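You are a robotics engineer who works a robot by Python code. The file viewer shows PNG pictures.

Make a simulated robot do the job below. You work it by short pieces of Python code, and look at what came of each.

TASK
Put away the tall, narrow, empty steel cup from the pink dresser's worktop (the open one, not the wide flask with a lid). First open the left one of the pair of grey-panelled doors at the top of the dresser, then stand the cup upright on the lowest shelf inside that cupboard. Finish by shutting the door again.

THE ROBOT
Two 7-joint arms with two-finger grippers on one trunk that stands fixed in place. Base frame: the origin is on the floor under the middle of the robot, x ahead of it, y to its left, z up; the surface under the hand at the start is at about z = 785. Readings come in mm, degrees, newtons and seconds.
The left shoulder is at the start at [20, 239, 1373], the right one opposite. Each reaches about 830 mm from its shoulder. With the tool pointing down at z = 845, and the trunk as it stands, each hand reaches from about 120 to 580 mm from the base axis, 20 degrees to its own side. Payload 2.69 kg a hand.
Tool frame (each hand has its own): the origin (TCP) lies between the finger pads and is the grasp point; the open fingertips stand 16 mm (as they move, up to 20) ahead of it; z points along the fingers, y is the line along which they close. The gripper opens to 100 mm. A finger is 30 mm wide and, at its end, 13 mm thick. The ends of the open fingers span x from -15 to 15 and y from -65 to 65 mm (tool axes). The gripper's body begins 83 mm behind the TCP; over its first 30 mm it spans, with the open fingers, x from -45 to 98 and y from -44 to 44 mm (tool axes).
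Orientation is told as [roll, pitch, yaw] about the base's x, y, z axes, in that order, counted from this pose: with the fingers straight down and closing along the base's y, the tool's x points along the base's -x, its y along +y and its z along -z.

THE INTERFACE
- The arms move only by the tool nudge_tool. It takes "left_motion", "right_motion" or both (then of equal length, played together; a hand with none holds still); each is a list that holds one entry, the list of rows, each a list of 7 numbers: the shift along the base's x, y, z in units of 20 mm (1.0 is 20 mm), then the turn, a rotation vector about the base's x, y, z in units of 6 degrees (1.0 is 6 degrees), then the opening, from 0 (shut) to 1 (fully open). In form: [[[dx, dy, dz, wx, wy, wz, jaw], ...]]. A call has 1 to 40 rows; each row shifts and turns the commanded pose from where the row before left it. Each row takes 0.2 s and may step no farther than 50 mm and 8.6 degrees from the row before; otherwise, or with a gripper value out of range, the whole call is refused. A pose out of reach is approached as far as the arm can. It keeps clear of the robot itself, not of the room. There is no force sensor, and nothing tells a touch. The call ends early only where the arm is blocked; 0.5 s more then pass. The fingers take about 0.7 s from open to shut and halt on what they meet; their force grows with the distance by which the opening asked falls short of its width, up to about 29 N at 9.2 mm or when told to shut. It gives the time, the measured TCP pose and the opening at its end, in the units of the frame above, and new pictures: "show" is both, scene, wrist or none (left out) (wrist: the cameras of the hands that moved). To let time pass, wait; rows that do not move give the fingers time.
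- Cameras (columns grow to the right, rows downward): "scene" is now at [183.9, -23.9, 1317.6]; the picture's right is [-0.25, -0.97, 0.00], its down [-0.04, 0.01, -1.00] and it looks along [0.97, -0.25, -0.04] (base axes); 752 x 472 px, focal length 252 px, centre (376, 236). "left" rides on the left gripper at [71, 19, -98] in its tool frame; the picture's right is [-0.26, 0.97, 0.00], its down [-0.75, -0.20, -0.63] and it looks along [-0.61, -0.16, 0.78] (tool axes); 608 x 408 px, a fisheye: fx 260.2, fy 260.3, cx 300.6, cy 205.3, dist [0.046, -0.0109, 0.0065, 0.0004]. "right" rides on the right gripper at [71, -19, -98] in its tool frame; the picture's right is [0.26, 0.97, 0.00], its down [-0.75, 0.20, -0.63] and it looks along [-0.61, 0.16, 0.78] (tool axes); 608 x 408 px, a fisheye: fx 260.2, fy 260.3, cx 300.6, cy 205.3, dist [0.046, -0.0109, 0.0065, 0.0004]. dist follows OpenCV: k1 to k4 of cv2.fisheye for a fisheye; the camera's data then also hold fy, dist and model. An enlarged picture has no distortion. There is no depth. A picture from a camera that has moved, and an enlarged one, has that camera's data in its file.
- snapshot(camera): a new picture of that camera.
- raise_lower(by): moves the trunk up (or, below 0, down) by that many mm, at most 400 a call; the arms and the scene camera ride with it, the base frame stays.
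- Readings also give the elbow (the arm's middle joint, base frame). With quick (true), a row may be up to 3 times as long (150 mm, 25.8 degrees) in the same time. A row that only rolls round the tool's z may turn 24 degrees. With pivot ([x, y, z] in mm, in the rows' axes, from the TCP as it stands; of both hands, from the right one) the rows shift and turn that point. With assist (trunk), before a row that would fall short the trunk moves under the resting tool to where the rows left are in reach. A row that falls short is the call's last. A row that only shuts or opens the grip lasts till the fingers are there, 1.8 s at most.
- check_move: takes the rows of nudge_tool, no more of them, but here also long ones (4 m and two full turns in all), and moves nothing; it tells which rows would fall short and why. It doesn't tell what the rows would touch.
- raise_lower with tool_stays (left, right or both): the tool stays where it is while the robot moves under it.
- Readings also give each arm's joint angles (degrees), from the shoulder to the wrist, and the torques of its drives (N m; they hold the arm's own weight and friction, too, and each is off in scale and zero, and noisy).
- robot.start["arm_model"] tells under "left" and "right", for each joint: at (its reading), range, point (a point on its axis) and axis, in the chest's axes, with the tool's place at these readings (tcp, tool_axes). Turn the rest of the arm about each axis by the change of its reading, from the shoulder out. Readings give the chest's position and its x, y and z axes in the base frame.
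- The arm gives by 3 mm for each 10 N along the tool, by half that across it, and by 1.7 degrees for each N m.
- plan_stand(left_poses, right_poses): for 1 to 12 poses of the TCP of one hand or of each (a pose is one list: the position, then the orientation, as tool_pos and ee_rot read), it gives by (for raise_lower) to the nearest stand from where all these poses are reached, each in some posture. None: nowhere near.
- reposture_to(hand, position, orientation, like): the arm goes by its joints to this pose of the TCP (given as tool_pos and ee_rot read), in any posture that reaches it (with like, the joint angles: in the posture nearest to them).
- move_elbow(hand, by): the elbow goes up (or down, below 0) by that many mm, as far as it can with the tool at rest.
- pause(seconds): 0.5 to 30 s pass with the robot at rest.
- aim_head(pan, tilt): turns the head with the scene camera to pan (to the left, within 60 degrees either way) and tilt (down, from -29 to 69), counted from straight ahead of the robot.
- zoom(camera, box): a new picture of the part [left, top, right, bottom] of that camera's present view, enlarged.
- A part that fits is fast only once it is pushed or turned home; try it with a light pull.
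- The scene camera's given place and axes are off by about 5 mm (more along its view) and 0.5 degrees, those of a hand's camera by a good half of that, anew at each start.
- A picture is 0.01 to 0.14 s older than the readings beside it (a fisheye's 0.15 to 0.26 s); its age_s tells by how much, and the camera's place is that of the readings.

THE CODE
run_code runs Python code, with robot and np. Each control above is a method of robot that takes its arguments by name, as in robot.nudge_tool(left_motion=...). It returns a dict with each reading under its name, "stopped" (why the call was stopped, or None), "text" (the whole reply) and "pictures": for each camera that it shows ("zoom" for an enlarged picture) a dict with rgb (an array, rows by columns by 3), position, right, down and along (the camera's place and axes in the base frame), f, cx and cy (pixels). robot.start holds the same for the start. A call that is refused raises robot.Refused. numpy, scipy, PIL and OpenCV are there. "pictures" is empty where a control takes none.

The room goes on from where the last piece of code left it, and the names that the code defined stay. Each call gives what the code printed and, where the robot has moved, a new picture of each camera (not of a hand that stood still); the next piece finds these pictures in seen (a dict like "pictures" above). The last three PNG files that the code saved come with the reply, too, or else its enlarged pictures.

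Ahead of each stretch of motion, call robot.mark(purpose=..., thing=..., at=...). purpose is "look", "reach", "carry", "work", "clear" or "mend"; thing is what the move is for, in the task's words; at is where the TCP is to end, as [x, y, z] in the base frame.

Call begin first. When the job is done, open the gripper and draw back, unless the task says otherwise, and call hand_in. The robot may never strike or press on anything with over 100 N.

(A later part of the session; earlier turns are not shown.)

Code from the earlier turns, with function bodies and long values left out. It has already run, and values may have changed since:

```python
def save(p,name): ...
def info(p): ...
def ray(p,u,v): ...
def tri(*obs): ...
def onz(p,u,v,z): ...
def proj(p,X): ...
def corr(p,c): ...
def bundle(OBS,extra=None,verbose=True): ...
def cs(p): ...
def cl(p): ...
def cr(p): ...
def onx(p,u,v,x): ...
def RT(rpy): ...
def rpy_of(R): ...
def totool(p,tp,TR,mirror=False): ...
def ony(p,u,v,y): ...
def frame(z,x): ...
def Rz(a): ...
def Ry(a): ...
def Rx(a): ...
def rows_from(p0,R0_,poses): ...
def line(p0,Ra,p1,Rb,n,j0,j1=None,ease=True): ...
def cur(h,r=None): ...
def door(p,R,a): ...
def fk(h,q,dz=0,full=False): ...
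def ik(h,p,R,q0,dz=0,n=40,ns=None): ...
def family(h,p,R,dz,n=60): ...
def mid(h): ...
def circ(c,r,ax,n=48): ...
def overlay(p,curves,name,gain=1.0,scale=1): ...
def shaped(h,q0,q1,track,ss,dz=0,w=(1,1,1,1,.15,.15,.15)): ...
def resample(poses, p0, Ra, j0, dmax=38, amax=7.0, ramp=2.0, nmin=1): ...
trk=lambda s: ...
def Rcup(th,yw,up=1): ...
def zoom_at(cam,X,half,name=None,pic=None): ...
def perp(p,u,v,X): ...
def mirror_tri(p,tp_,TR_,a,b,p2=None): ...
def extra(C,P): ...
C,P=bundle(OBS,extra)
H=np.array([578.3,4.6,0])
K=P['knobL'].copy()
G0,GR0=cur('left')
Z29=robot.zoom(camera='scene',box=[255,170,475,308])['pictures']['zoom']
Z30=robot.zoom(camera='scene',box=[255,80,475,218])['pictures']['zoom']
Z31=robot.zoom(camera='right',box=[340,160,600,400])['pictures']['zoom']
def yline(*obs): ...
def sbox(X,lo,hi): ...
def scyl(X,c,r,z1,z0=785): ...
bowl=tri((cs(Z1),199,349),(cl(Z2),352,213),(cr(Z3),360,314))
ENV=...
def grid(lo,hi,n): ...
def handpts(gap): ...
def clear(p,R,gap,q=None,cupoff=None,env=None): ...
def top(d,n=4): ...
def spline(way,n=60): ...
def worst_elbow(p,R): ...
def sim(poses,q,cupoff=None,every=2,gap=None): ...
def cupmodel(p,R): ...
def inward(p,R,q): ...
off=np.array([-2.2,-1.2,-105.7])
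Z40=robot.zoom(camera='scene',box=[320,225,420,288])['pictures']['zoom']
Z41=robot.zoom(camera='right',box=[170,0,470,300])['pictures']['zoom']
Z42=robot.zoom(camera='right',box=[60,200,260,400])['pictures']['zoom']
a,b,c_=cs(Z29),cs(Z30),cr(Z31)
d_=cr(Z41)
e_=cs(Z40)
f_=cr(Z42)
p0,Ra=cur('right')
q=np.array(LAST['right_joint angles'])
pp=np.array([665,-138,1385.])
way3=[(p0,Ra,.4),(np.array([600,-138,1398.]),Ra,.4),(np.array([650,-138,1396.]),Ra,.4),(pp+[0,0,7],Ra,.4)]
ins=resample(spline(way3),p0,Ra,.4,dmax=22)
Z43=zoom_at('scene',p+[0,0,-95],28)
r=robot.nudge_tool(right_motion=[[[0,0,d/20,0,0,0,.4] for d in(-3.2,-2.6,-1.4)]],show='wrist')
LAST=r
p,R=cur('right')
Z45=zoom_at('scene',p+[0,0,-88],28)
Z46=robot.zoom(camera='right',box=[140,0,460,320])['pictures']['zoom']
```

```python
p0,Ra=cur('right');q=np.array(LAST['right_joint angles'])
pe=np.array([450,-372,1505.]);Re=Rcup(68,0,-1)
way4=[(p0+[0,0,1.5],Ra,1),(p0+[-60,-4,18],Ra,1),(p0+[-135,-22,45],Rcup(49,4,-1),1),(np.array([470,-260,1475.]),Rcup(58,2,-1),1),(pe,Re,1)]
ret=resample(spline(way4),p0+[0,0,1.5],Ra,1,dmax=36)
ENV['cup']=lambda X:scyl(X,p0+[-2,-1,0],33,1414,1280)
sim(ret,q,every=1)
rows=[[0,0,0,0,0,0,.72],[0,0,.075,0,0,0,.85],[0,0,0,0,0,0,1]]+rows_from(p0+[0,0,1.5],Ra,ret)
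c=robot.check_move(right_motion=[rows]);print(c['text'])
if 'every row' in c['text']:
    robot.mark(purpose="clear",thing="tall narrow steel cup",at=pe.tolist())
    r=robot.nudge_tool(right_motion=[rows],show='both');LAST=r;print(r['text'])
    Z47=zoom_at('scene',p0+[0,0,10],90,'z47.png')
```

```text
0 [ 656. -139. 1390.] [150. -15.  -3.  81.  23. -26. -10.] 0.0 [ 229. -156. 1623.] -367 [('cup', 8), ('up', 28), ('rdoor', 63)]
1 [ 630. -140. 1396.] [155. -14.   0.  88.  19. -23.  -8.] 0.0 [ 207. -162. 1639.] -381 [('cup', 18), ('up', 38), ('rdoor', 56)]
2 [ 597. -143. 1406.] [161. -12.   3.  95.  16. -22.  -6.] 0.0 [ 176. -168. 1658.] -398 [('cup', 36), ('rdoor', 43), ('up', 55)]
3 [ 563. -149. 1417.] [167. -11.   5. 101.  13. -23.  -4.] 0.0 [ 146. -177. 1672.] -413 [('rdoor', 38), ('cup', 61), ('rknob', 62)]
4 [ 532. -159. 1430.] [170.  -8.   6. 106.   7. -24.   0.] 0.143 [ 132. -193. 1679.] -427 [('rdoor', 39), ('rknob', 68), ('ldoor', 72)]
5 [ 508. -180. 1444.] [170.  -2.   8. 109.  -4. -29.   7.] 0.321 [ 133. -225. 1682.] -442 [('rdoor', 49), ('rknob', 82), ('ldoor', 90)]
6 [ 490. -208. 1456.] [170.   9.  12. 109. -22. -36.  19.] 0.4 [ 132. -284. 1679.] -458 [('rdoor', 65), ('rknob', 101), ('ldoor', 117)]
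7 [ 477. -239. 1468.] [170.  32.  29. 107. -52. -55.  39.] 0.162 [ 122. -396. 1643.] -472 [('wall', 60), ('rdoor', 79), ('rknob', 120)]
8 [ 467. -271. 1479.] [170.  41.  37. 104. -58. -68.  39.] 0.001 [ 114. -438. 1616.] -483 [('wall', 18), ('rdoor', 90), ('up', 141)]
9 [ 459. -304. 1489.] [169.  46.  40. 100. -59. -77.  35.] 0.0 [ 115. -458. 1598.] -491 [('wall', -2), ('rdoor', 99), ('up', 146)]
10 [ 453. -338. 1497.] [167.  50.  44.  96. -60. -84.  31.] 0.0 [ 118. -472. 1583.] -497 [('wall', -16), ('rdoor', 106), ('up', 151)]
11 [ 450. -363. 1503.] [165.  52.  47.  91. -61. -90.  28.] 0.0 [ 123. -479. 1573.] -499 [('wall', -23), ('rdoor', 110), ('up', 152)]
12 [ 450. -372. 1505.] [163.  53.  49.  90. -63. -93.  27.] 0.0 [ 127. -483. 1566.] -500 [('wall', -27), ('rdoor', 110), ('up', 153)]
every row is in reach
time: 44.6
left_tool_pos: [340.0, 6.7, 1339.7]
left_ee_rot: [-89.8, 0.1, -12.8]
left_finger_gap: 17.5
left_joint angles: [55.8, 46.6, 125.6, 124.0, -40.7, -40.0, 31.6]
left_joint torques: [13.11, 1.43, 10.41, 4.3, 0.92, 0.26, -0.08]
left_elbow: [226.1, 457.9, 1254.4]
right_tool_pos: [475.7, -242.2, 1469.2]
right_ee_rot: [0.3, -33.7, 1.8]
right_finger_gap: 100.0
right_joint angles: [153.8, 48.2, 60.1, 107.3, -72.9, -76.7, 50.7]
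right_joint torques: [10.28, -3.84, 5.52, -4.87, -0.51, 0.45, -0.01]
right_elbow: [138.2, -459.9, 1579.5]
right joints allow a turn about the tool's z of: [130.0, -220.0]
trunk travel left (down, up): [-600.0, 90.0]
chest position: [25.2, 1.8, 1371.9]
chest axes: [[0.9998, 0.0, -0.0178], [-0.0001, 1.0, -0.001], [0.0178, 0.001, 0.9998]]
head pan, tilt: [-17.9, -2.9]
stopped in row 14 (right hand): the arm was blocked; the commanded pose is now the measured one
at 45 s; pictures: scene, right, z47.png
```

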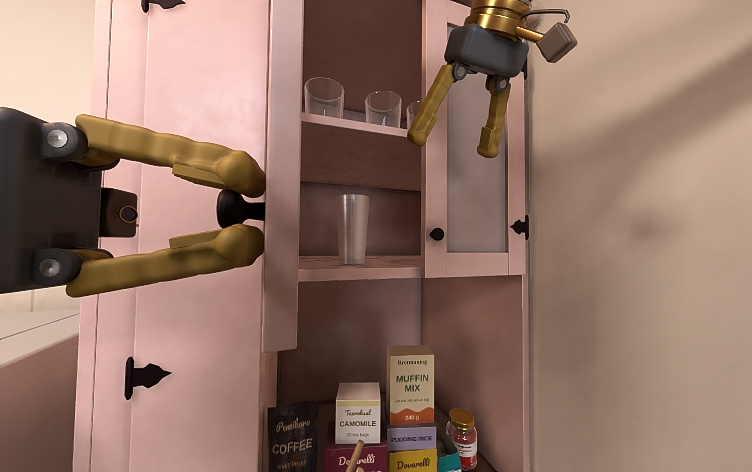

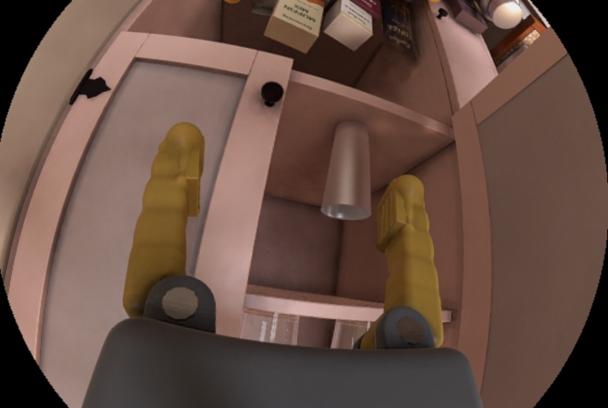

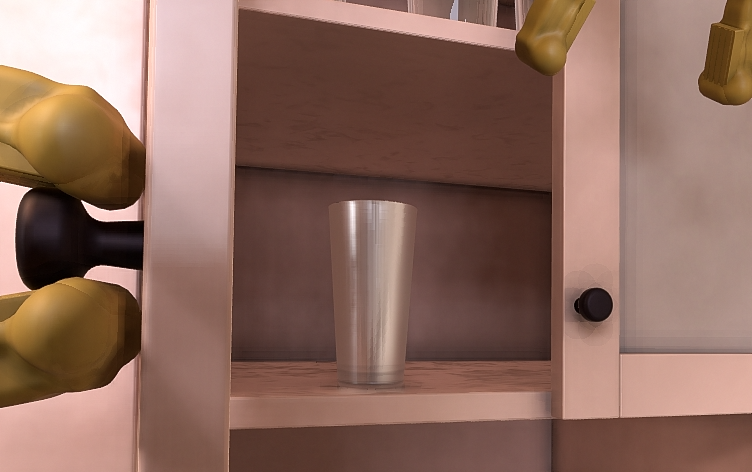

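```python
p0,Ra=cur('right');q=np.array(LAST['right_joint angles'])
pe=np.array([452,-350,1532.]);Re=Rcup(89.9,0,-1)
way5=[(p0,Ra,1),(np.array([480,-236,1492.]),Rcup(72,1,-1),1),(np.array([472,-272,1522.]),Rcup(85,0,-1),1),(pe,Re,1)]
ret=resample(spline(way5),p0,Ra,1,dmax=26,amax=6)
print(np.round(fk('right',q,0,True)[2][3]),worst_elbow(p0,Ra))
qe=sim(ret,q,every=1)
print(robot.check_move(right_motion=[rows_from(p0,Ra,ret)])['text'])
for a in (80,70,60,50,40,30,20,10,0):
    env={'door':lambda X:sbox((X-H)@Rz(-a)+H,[556,-250,1263],[600,3,1787])}
    print(a,top(clear(pe,Re,100,qe,env=env)),top(clear(pe,Re,100,inward(pe,Re,qe),env=env)))
```

```text
[ 163. -462. 1573.] -474.14497260869723
0 [ 476. -241. 1472.] [152.  47.  63. 105. -72. -79.  50.] 0.0 [ 171. -458. 1572.] -470 [('wall', -2), ('cup', 41), ('rdoor', 81)]
1 [ 478. -238. 1478.] [150.  45.  65. 100. -69. -83.  48.] 0.0 [ 182. -447. 1577.] -457 [('wall', 9), ('cup', 46), ('rdoor', 80)]
2 [ 480. -236. 1487.] [148.  41.  65.  92. -64. -89.  44.] 0.0 [ 194. -431. 1584.] -441 [('wall', 25), ('cup', 53), ('rdoor', 79)]
3 [ 480. -238. 1498.] [147.  37.  65.  84. -59. -95.  40.] 0.0 [ 204. -413. 1591.] -425 [('wall', 43), ('cup', 65), ('rdoor', 80)]
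4 [ 476. -254. 1514.] [ 147.   35.   63.   76.  -55. -102.   35.] 0.0 [ 209. -402. 1597.] -414 [('wall', 54), ('rdoor', 74), ('cup', 80)]
5 [ 471. -276. 1523.] [ 147.   33.   60.   69.  -52. -108.   30.] 0.0 [ 211. -395. 1599.] -408 [('wall', 61), ('cornice', 70), ('rdoor', 71)]
6 [ 465. -300. 1528.] [ 149.   34.   57.   66.  -51. -110.   26.] 0.0 [ 205. -400. 1601.] -415 [('wall', 56), ('cornice', 67), ('rdoor', 74)]
7 [ 459. -325. 1531.] [ 150.   35.   54.   65.  -51. -112.   22.] 0.0 [ 199. -405. 1601.] -423 [('wall', 51), ('cornice', 66), ('rdoor', 79)]
8 [ 454. -344. 1532.] [ 152.   36.   51.   63.  -50. -113.   19.] 0.0 [ 194. -409. 1601.] -429 [('wall', 47), ('cornice', 67), ('rdoor', 82)]
9 [ 452. -350. 1532.] [ 153.   36.   49.   63.  -49. -113.   18.] 0.0 [ 191. -409. 1603.] -431 [('wall', 47), ('cornice', 67), ('rdoor', 83)]
every row is in reach
80 [('door', 239)] [('door', 232)]
70 [('door', 203)] [('door', 192)]
60 [('door', 160)] [('door', 157)]
50 [('door', 117)] [('door', 117)]
40 [('door', 81)] [('door', 81)]
30 [('door', 58)] [('door', 58)]
20 [('door', 57)] [('door', 57)]
10 [('door', 64)] [('door', 64)]
0 [('door', 95)] [('door', 95)]
at 45 s; pictures: scene
```

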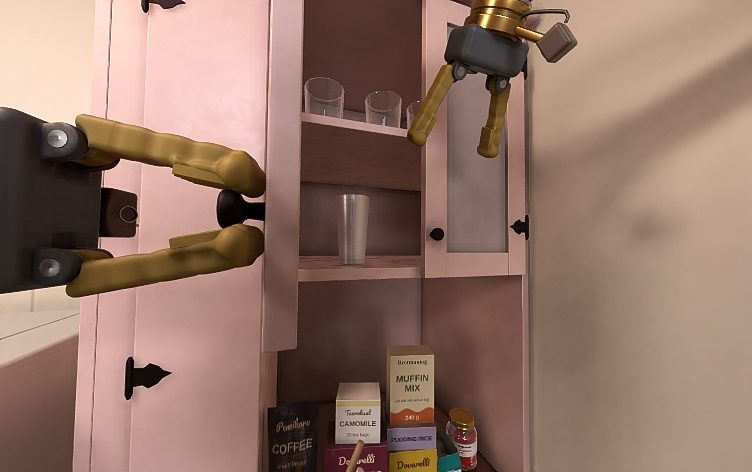

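```python
pe=np.array([452,-340,1530.]);Re=Rcup(88.5,0,-1)
way5[-1]=(pe,Re,1)
ret=resample(spline(way5),p0,Ra,1,dmax=26,amax=6)[1:]
rows=rows_from(p0,Ra,ret)
we=[round(worst_elbow(p,R)) for p,R,_ in ret];print(we,[round(6*np.linalg.norm(x[3:6]),1) for x in rows])
c=robot.check_move(right_motion=[rows]);print(c['text'])
if 'every row' in c['text'] and min(we)>=-459 and we[-1]>-440:
    robot.mark(purpose="mend",thing="take the right elbow off the wall and clear the door's swing",at=pe.tolist())
    r=robot.nudge_tool(right_motion=[rows],show='both');LAST=r;print(r['text'])
```

```text
[-458, -443, -427, -415, -408, -415, -424, -431, -433] [np.float64(5.7), np.float64(5.7), np.float64(5.7), np.float64(5.7), np.float64(5.6), np.float64(1.7), np.float64(1.2), np.float64(0.8), np.float64(0.3)]
every row is in reach
time: 46.9
left_tool_pos: [339.2, 7.3, 1340.0]
left_ee_rot: [-89.8, 0.1, -12.8]
left_finger_gap: 17.5
left_joint angles: [55.7, 46.7, 125.6, 124.1, -40.7, -39.9, 31.5]
left_joint torques: [13.33, 1.43, 9.96, 3.8, 0.79, 0.33, 0.03]
left_elbow: [226.1, 457.9, 1254.4]
right_tool_pos: [452.2, -341.2, 1531.2]
right_ee_rot: [-0.2, -1.3, 0.3]
right_finger_gap: 100.0
right_joint angles: [152.3, 37.0, 51.9, 66.0, -50.7, -112.0, 20.5]
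right_joint torques: [12.91, -5.76, 4.43, -3.59, -0.13, -0.14, 0.0]
right_elbow: [162.5, -410.3, 1605.1]
right joints allow a turn about the tool's z of: [210.0, -190.0]
trunk travel left (down, up): [-600.0, 90.0]
chest position: [23.6, -0.2, 1373.6]
chest axes: [[0.9998, 0.0, -0.018], [0.0, 1.0, -0.0001], [0.018, 0.0001, 0.9998]]
head pan, tilt: [-17.9, -2.9]
at 47 s; pictures: scene, right
```

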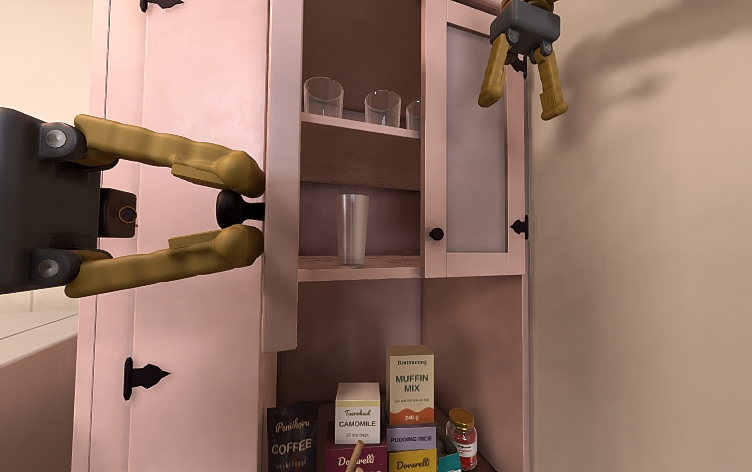

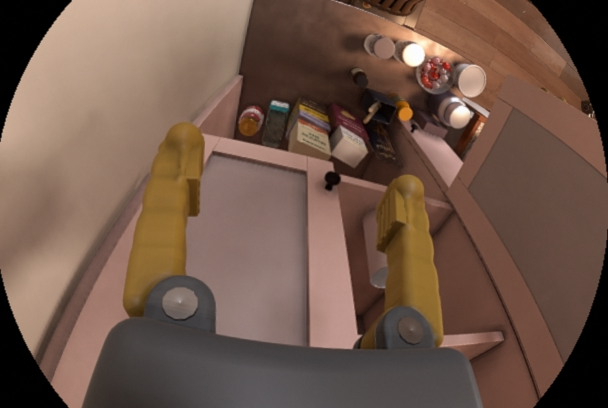

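```python
p0,Ra=cur('left')
angs=[84,81,76.5,71,65,59,53,47,41,35,29,23,17.5,12.5,8.3,5,2.8,1.5]
poses=[(*door(G0,GR0,a),0) for a in angs]
rows=rows_from(p0,Ra,poses)
c=robot.check_move(left_motion=[rows_from(p0,Ra,poses+[(G0,GR0,0),(G0-80*GR0[:,2],GR0,.5)])]);print(c['text'])
if 'every row' in c['text']:
    robot.mark(purpose="work",thing="shut the left grey-panelled door",at=np.round(G0,1).tolist())
    r=robot.nudge_tool(left_motion=[rows],show='both');LAST=r;print(r['text']);print(poses[-1][0],G0)
    Z48=robot.zoom(camera='left',box=[210,110,410,280])['pictures']['zoom'];save(Z48,'z48.png')
    Z49=zoom_at('right',K,45,'z49.png')
```

```text
every row is in reach
time: 51.1
left_tool_pos: [551.3, -230.5, 1339.2]
left_ee_rot: [-89.9, 0.4, 70.8]
left_finger_gap: 17.5
left_joint angles: [108.3, -18.4, 66.8, 80.5, 14.9, 73.0, 25.6]
left_joint torques: [16.39, 2.0, 10.79, -2.55, -1.24, 0.12, -0.02]
left_elbow: [306.4, 109.4, 1456.6]
right_tool_pos: [452.2, -341.3, 1531.0]
right_ee_rot: [-0.3, -1.3, 0.3]
right_finger_gap: 100.0
right_joint angles: [153.0, 36.8, 50.3, 66.4, -49.9, -111.2, 20.1]
right_joint torques: [13.25, -5.39, 4.65, -3.6, -0.02, -0.05, 0.05]
right_elbow: [161.6, -412.0, 1606.9]
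left joints allow a turn about the tool's z of: [0.0, -160.0]
trunk travel left (down, up): [-600.0, 90.0]
chest position: [24.4, 0.1, 1375.1]
chest axes: [[0.9998, -0.0001, -0.018], [0.0001, 1.0, -0.0002], [0.018, 0.0002, 0.9998]]
head pan, tilt: [-17.9, -2.9]
[ 550.8850041  -232.46359484 1340.        ] [ 557.1 -233.1 1340. ]
at 51 s; pictures: scene, left, z48.png, z49.png
```

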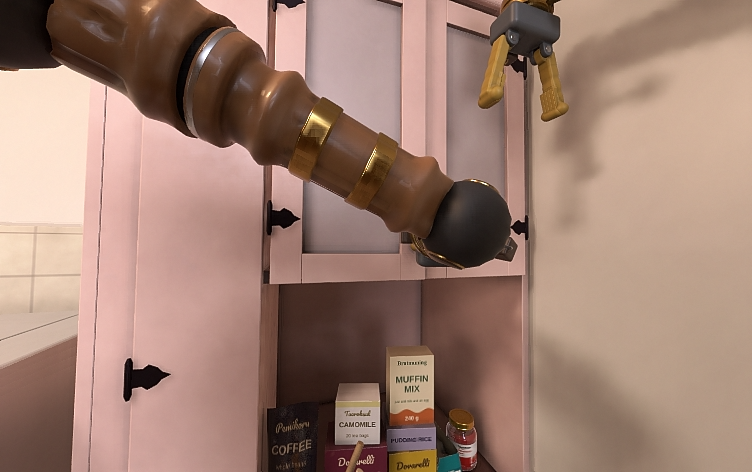

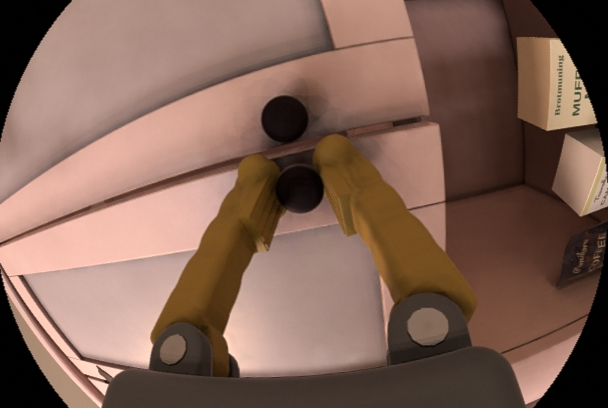

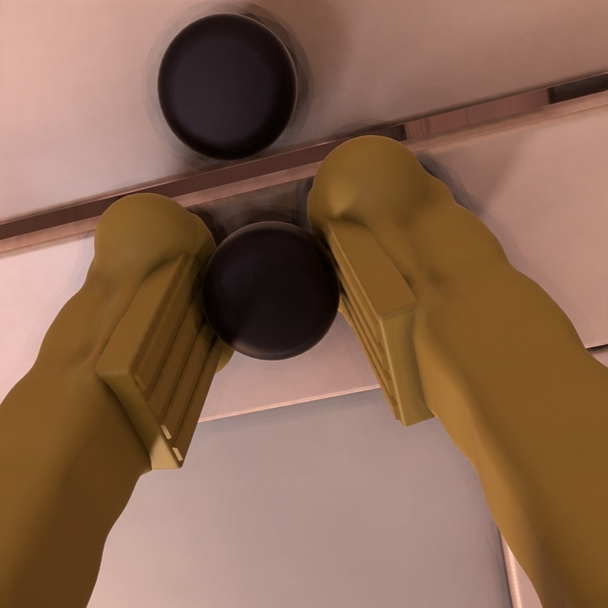

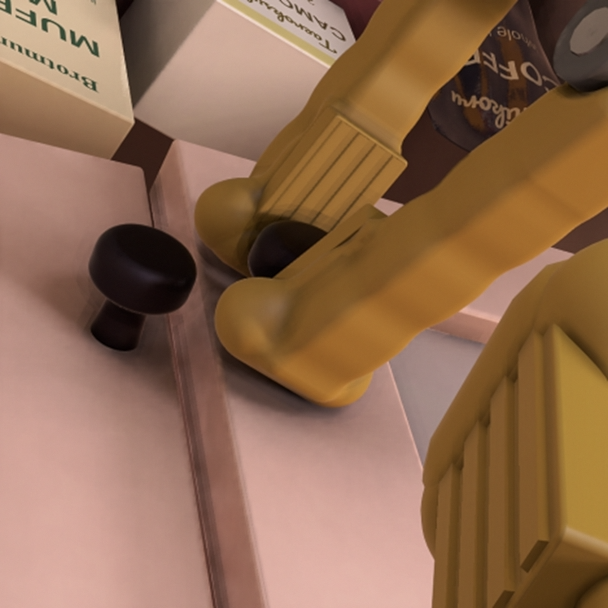

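```python
p0,Ra=cur('left')
poses=line(p0,Ra,np.array([558.3,-232.3,1339.6]),GR0,3,0)
r=robot.nudge_tool(left_motion=[rows_from(p0,Ra,poses)],show='wrist');LAST=r;print(r['text'])
Z50=zoom_at('right',K,45,'z50.png')
```

```text
time: 52.1
left_tool_pos: [557.0, -233.9, 1339.9]
left_ee_rot: [-90.1, 0.2, 72.2]
left_finger_gap: 17.5
left_joint angles: [106.4, -18.6, 68.9, 77.8, 14.2, 73.2, 22.6]
left_joint torques: [16.86, 0.56, 10.86, -2.15, -1.43, -0.19, -0.02]
left_elbow: [308.5, 110.7, 1444.1]
right_tool_pos: [451.8, -341.0, 1531.3]
right_ee_rot: [-0.3, -1.3, 0.3]
right_finger_gap: 100.0
right_joint angles: [152.9, 36.2, 50.4, 65.1, -49.8, -112.0, 19.5]
right_joint torques: [13.2, -6.28, 4.56, -3.67, -0.06, -0.01, 0.06]
right_elbow: [159.9, -411.0, 1604.8]
left joints allow a turn about the tool's z of: [0.0, -140.0]
trunk travel left (down, up): [-600.0, 90.0]
chest position: [23.7, 0.1, 1370.8]
chest axes: [[0.9998, -0.0001, -0.0178], [0.0001, 1.0, -0.0005], [0.0178, 0.0005, 0.9998]]
head pan, tilt: [-17.9, -2.9]
at 52 s; pictures: scene, left, z50.png
```

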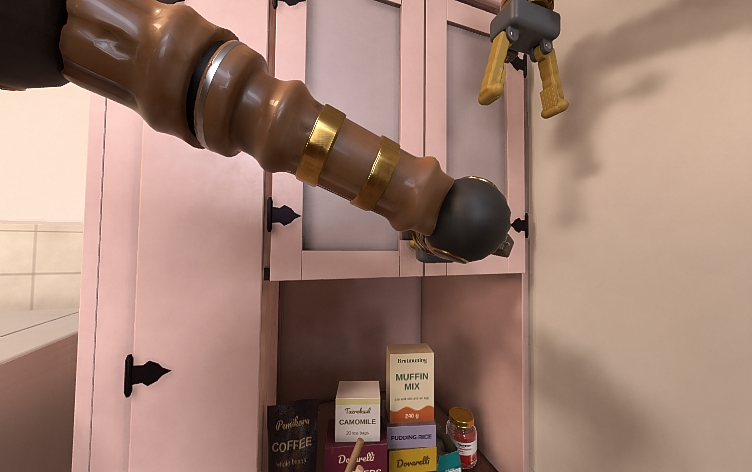

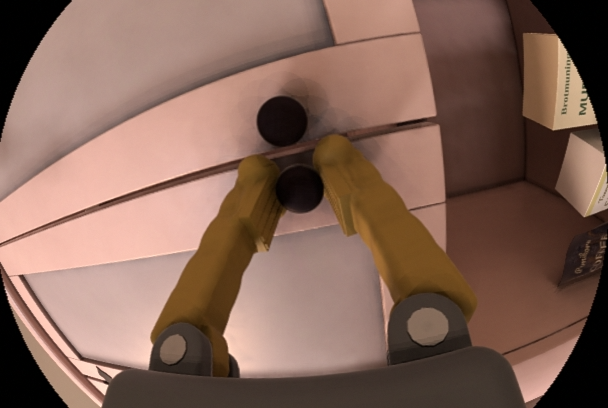

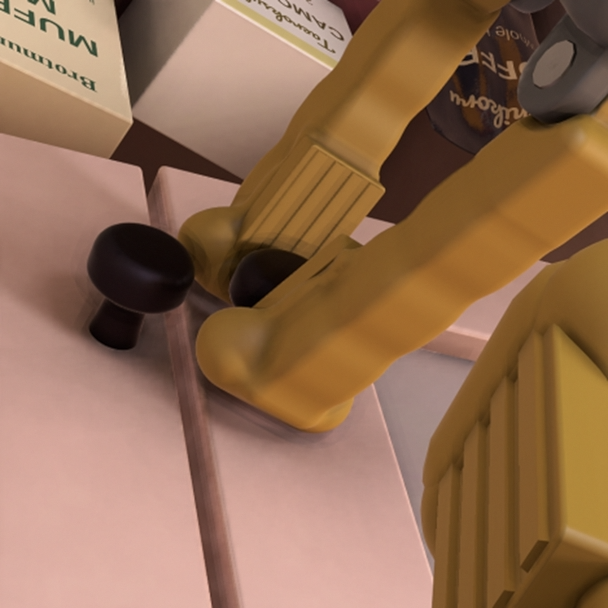

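```python
Z51=zoom_at('right',P['doorBR'],22)
overlay(cr(Z51),[np.array([P['jointRR'],P['rdoorBL'],P['rdoorBL']+[0,0,60]]),np.array([P['jointR'],P['doorBR'],P['doorBR']+[0,0,60]])],'o1.png',1.3)
Z52=robot.zoom(camera='left',box=[210,110,410,280])['pictures']['zoom'];save(Z52,'z52.png')
print(info(Z51))
```

```text
{'position': [379.9, -360.0, 1627.4], 'right': [-0.2618, 0.965, -0.0097], 'down': [0.7357, 0.2062, 0.6452], 'along': [0.6246, 0.1618, -0.764], 'f': 2268.1, 'cx': -13.1, 'cy': 663.8, 'age_s': 0.202}
at 52 s; pictures: o1.png, z52.png
```

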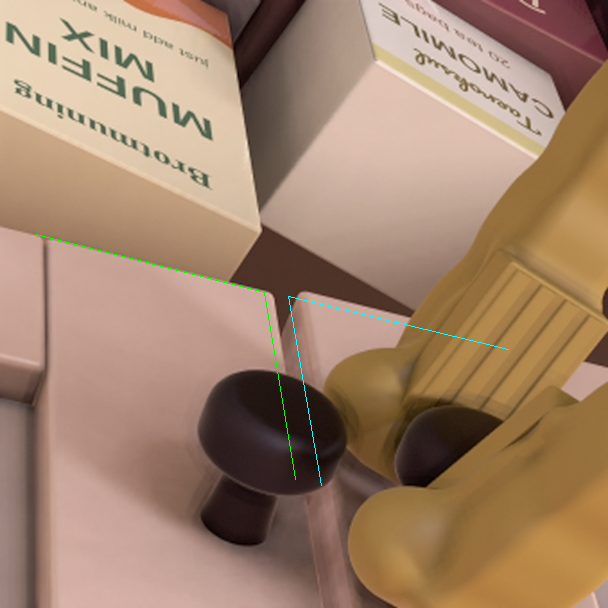

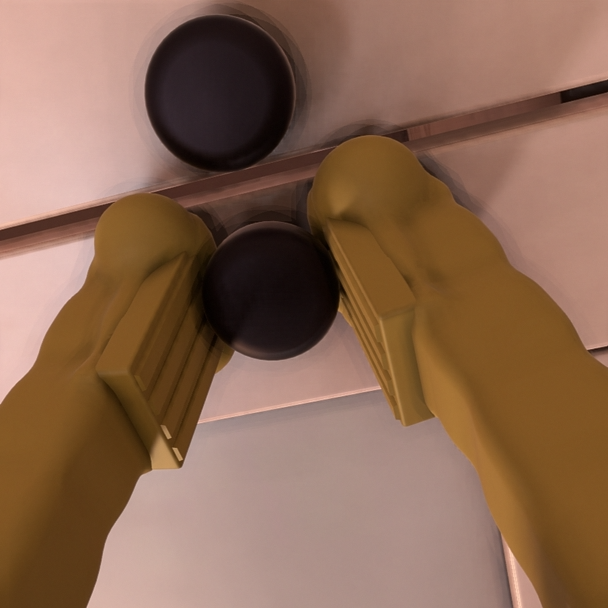

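```python
r=robot.nudge_tool(left_motion=[[[0.07,0.02,0,0,0,0,0],[0.04,0.01,0,0,0,0,0]]],show='wrist');LAST=r;print(r['text'])
Z53=zoom_at('right',P['doorBR'],22)
overlay(cr(Z53),[np.array([P['jointRR'],P['rdoorBL'],P['rdoorBL']+[0,0,60]]),np.array([P['jointR'],P['doorBR'],P['doorBR']+[0,0,60]])],'o1.png',1.3)
p0,Ra=cur('left')
pe=np.array([440,-140,1350.]);Re=Rz(-17)@GR0
wayL=[(p0,Ra,.5),(p0-40*Ra[:,2],Ra,.55),(pe,Re,1)]
retL=resample(spline(wayL),p0,Ra,.5,dmax=30)
q=np.array(LAST['left_joint angles'])
for p,R,j in retL:
    q,e=ik('left',p,R,q,0,ns=mid('left'));print(np.round(p),round(j,2),np.round(q),np.round(fk('left',q,0,True)[2][[3,5]]).tolist())
print(robot.check_move(left_motion=[rows_from(p0,Ra,retL)])['text'])
```

```text
time: 52.6
left_tool_pos: [558.3, -233.2, 1340.5]
left_ee_rot: [-90.2, 0.4, 72.3]
left_finger_gap: 17.5
left_joint angles: [106.3, -18.7, 68.9, 77.4, 14.1, 73.0, 22.6]
left_joint torques: [16.41, 1.32, 10.47, -2.47, -1.29, -0.44, 0.08]
left_elbow: [309.5, 113.8, 1442.6]
right_tool_pos: [452.8, -340.8, 1531.6]
right_ee_rot: [-0.3, -1.3, 0.3]
right_finger_gap: 100.0
right_joint angles: [152.9, 36.2, 50.4, 65.1, -49.8, -111.9, 19.5]
right_joint torques: [13.2, -6.15, 4.54, -3.83, -0.04, -0.04, 0.05]
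right_elbow: [159.9, -411.0, 1604.8]
left joints allow a turn about the tool's z of: [0.0, -140.0]
trunk travel left (down, up): [-600.0, 90.0]
chest position: [23.5, 0.3, 1370.8]
chest axes: [[0.9998, -0.0001, -0.0176], [0.0001, 1.0, -0.0007], [0.0176, 0.0007, 0.9998]]
head pan, tilt: [-17.9, -2.9]
[ 552. -232. 1340.] 0.51 [105. -18.  70.  79.  13.  75.  21.] [[335.0, 113.0, 1433.0], [357.0, -170.0, 1340.0]]
[ 533. -227. 1340.] 0.53 [104. -17.  72.  84.  12.  79.  21.] [[338.0, 120.0, 1432.0], [338.0, -164.0, 1340.0]]
[ 510. -215. 1341.] 0.61 [104. -13.  73.  92.  10.  82.  20.] [[343.0, 136.0, 1435.0], [317.0, -146.0, 1340.0]]
[ 489. -200. 1342.] 0.72 [105.  -9.  74. 101.   8.  82.  21.] [[350.0, 162.0, 1439.0], [302.0, -116.0, 1341.0]]
[ 471. -182. 1344.] 0.82 [105.  -4.  74. 109.   5.  82.  21.] [[355.0, 189.0, 1442.0], [290.0, -86.0, 1344.0]]
[ 455. -161. 1347.] 0.91 [106.   1.  74. 116.   3.  81.  21.] [[357.0, 217.0, 1445.0], [280.0, -54.0, 1347.0]]
[ 443. -145. 1349.] 0.98 [106.   5.  74. 121.   2.  80.  20.] [[358.0, 239.0, 1445.0], [273.0, -31.0, 1349.0]]
[ 440. -140. 1350.] 1.0 [105.   7.  75. 123.   1.  80.  20.] [[358.0, 247.0, 1443.0], [272.0, -23.0, 1350.0]]
every row is in reach
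at 53 s; pictures: scene, o1.png
```

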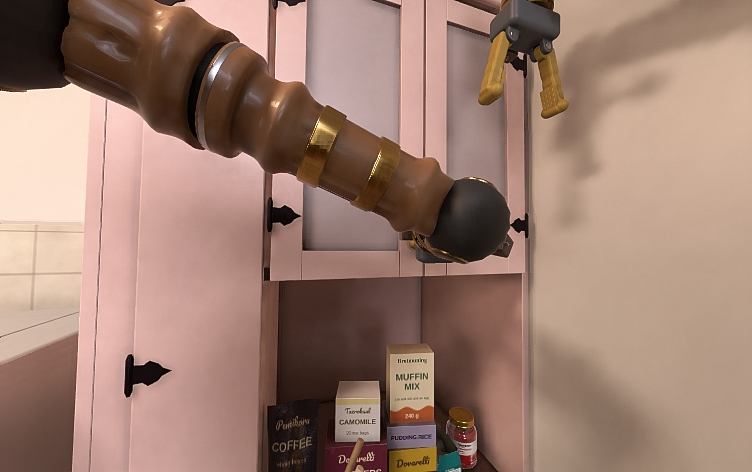

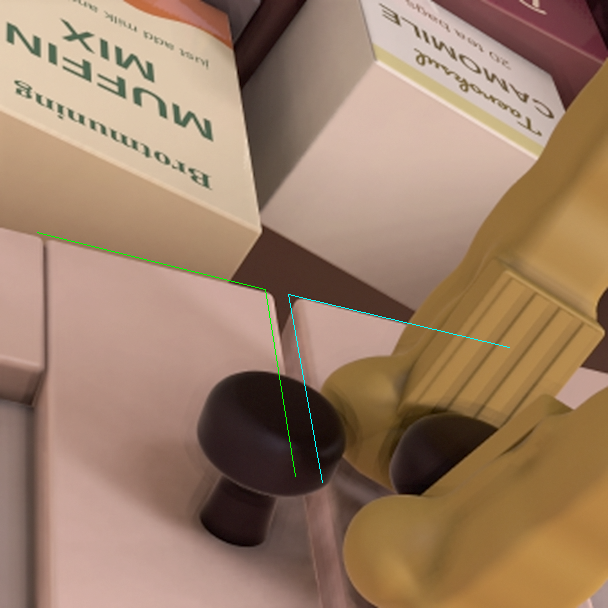

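```python
pe=np.array([460,-135,1370.]);Re=Rz(-20)@GR0
wayL=[(p0,Ra,.5),(p0-42*Ra[:,2],Ra,.55),(pe,Re,1)]
retL=resample(spline(wayL),p0,Ra,.5,dmax=30)
rows=[[0,0,0,0,0,0,.5]]+rows_from(p0,Ra,retL)
c=robot.check_move(left_motion=[rows]);print(c['text'])
if 'every row' in c['text']:
    robot.mark(purpose="clear",thing="knob of the left grey-panelled door",at=pe.tolist())
    r=robot.nudge_tool(left_motion=[rows],show='both');LAST=r;print(r['text'])
    Z54=zoom_at('right',P['doorBR'],30)
    overlay(cr(Z54),[np.array([P['jointRR'],P['rdoorBL'],P['rdoorBL']+[0,0,60]]),np.array([P['jointR'],P['doorBR'],P['doorBR']+[0,0,60]])],'o1.png',1.3)
    Z55=robot.zoom(camera='right',box=[330,10,500,180])['pictures']['zoom']
    overlay(cr(Z55),[circ(P['sugar'],33,[0,0,1]),circ(P['nutmeg'],30,[0,0,1]),circ(P['vanilla'],15,[0,0,1]),circ(P['honey'],20,[0,0,1]),circ(bowl[0],65,[0,0,1])],'o2.png',1.2)
```

```text
every row is in reach
time: 55.3
left_tool_pos: [459.1, -134.1, 1368.8]
left_ee_rot: [-90.3, 0.1, 52.1]
left_finger_gap: 97.4
left_joint angles: [115.0, 8.6, 69.5, 121.6, 2.8, 70.2, 27.7]
left_joint torques: [14.44, 2.49, 10.07, -1.43, -0.53, 0.52, -0.08]
left_elbow: [317.9, 262.1, 1496.5]
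right_tool_pos: [451.8, -340.8, 1531.5]
right_ee_rot: [-0.3, -1.3, 0.3]
right_finger_gap: 100.0
right_joint angles: [152.9, 36.2, 50.4, 65.1, -49.8, -111.9, 19.5]
right_joint torques: [13.47, -5.75, 4.58, -3.79, -0.05, -0.04, 0.02]
right_elbow: [159.9, -411.0, 1604.8]
left joints allow a turn about the tool's z of: [110.0, -210.0]
trunk travel left (down, up): [-600.0, 90.0]
chest position: [23.7, -0.6, 1371.2]
chest axes: [[0.9998, -0.0001, -0.0173], [0.0001, 1.0, 0.0], [0.0173, 0.0, 0.9998]]
head pan, tilt: [-17.9, -2.9]
at 55 s; pictures: scene, left, o1.png, o2.png
```

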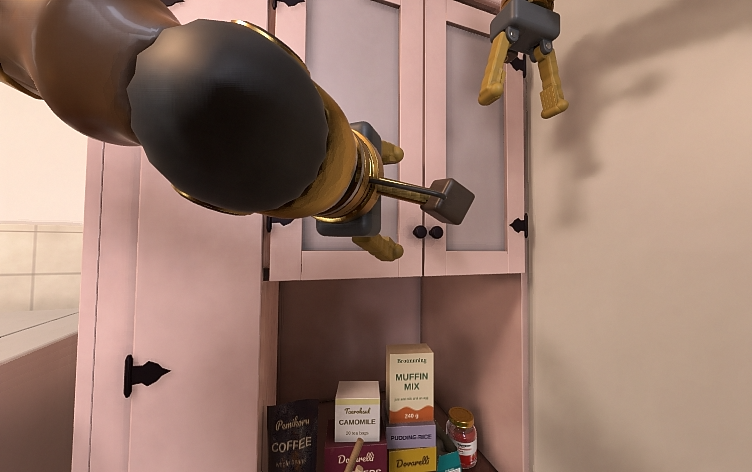

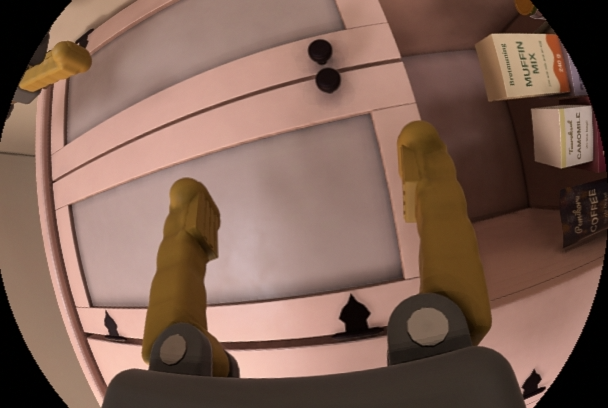

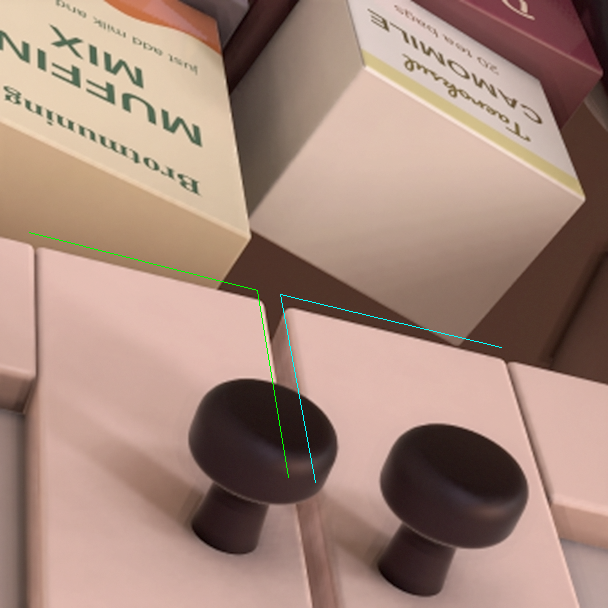

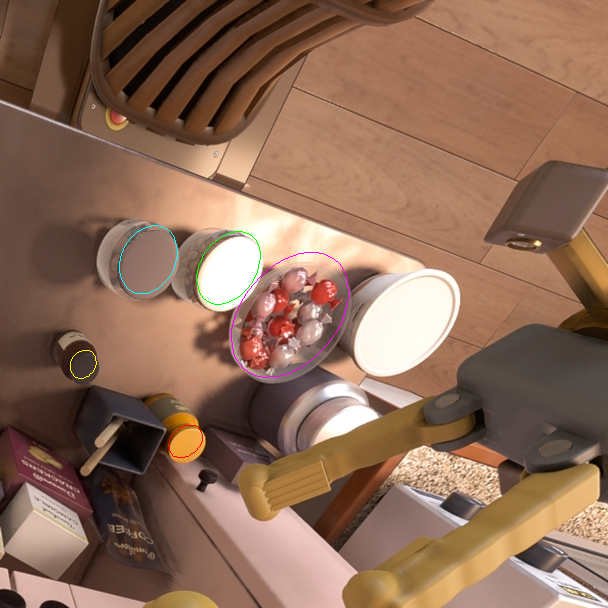

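Request:
hand_in()

```text
Handed in.
```

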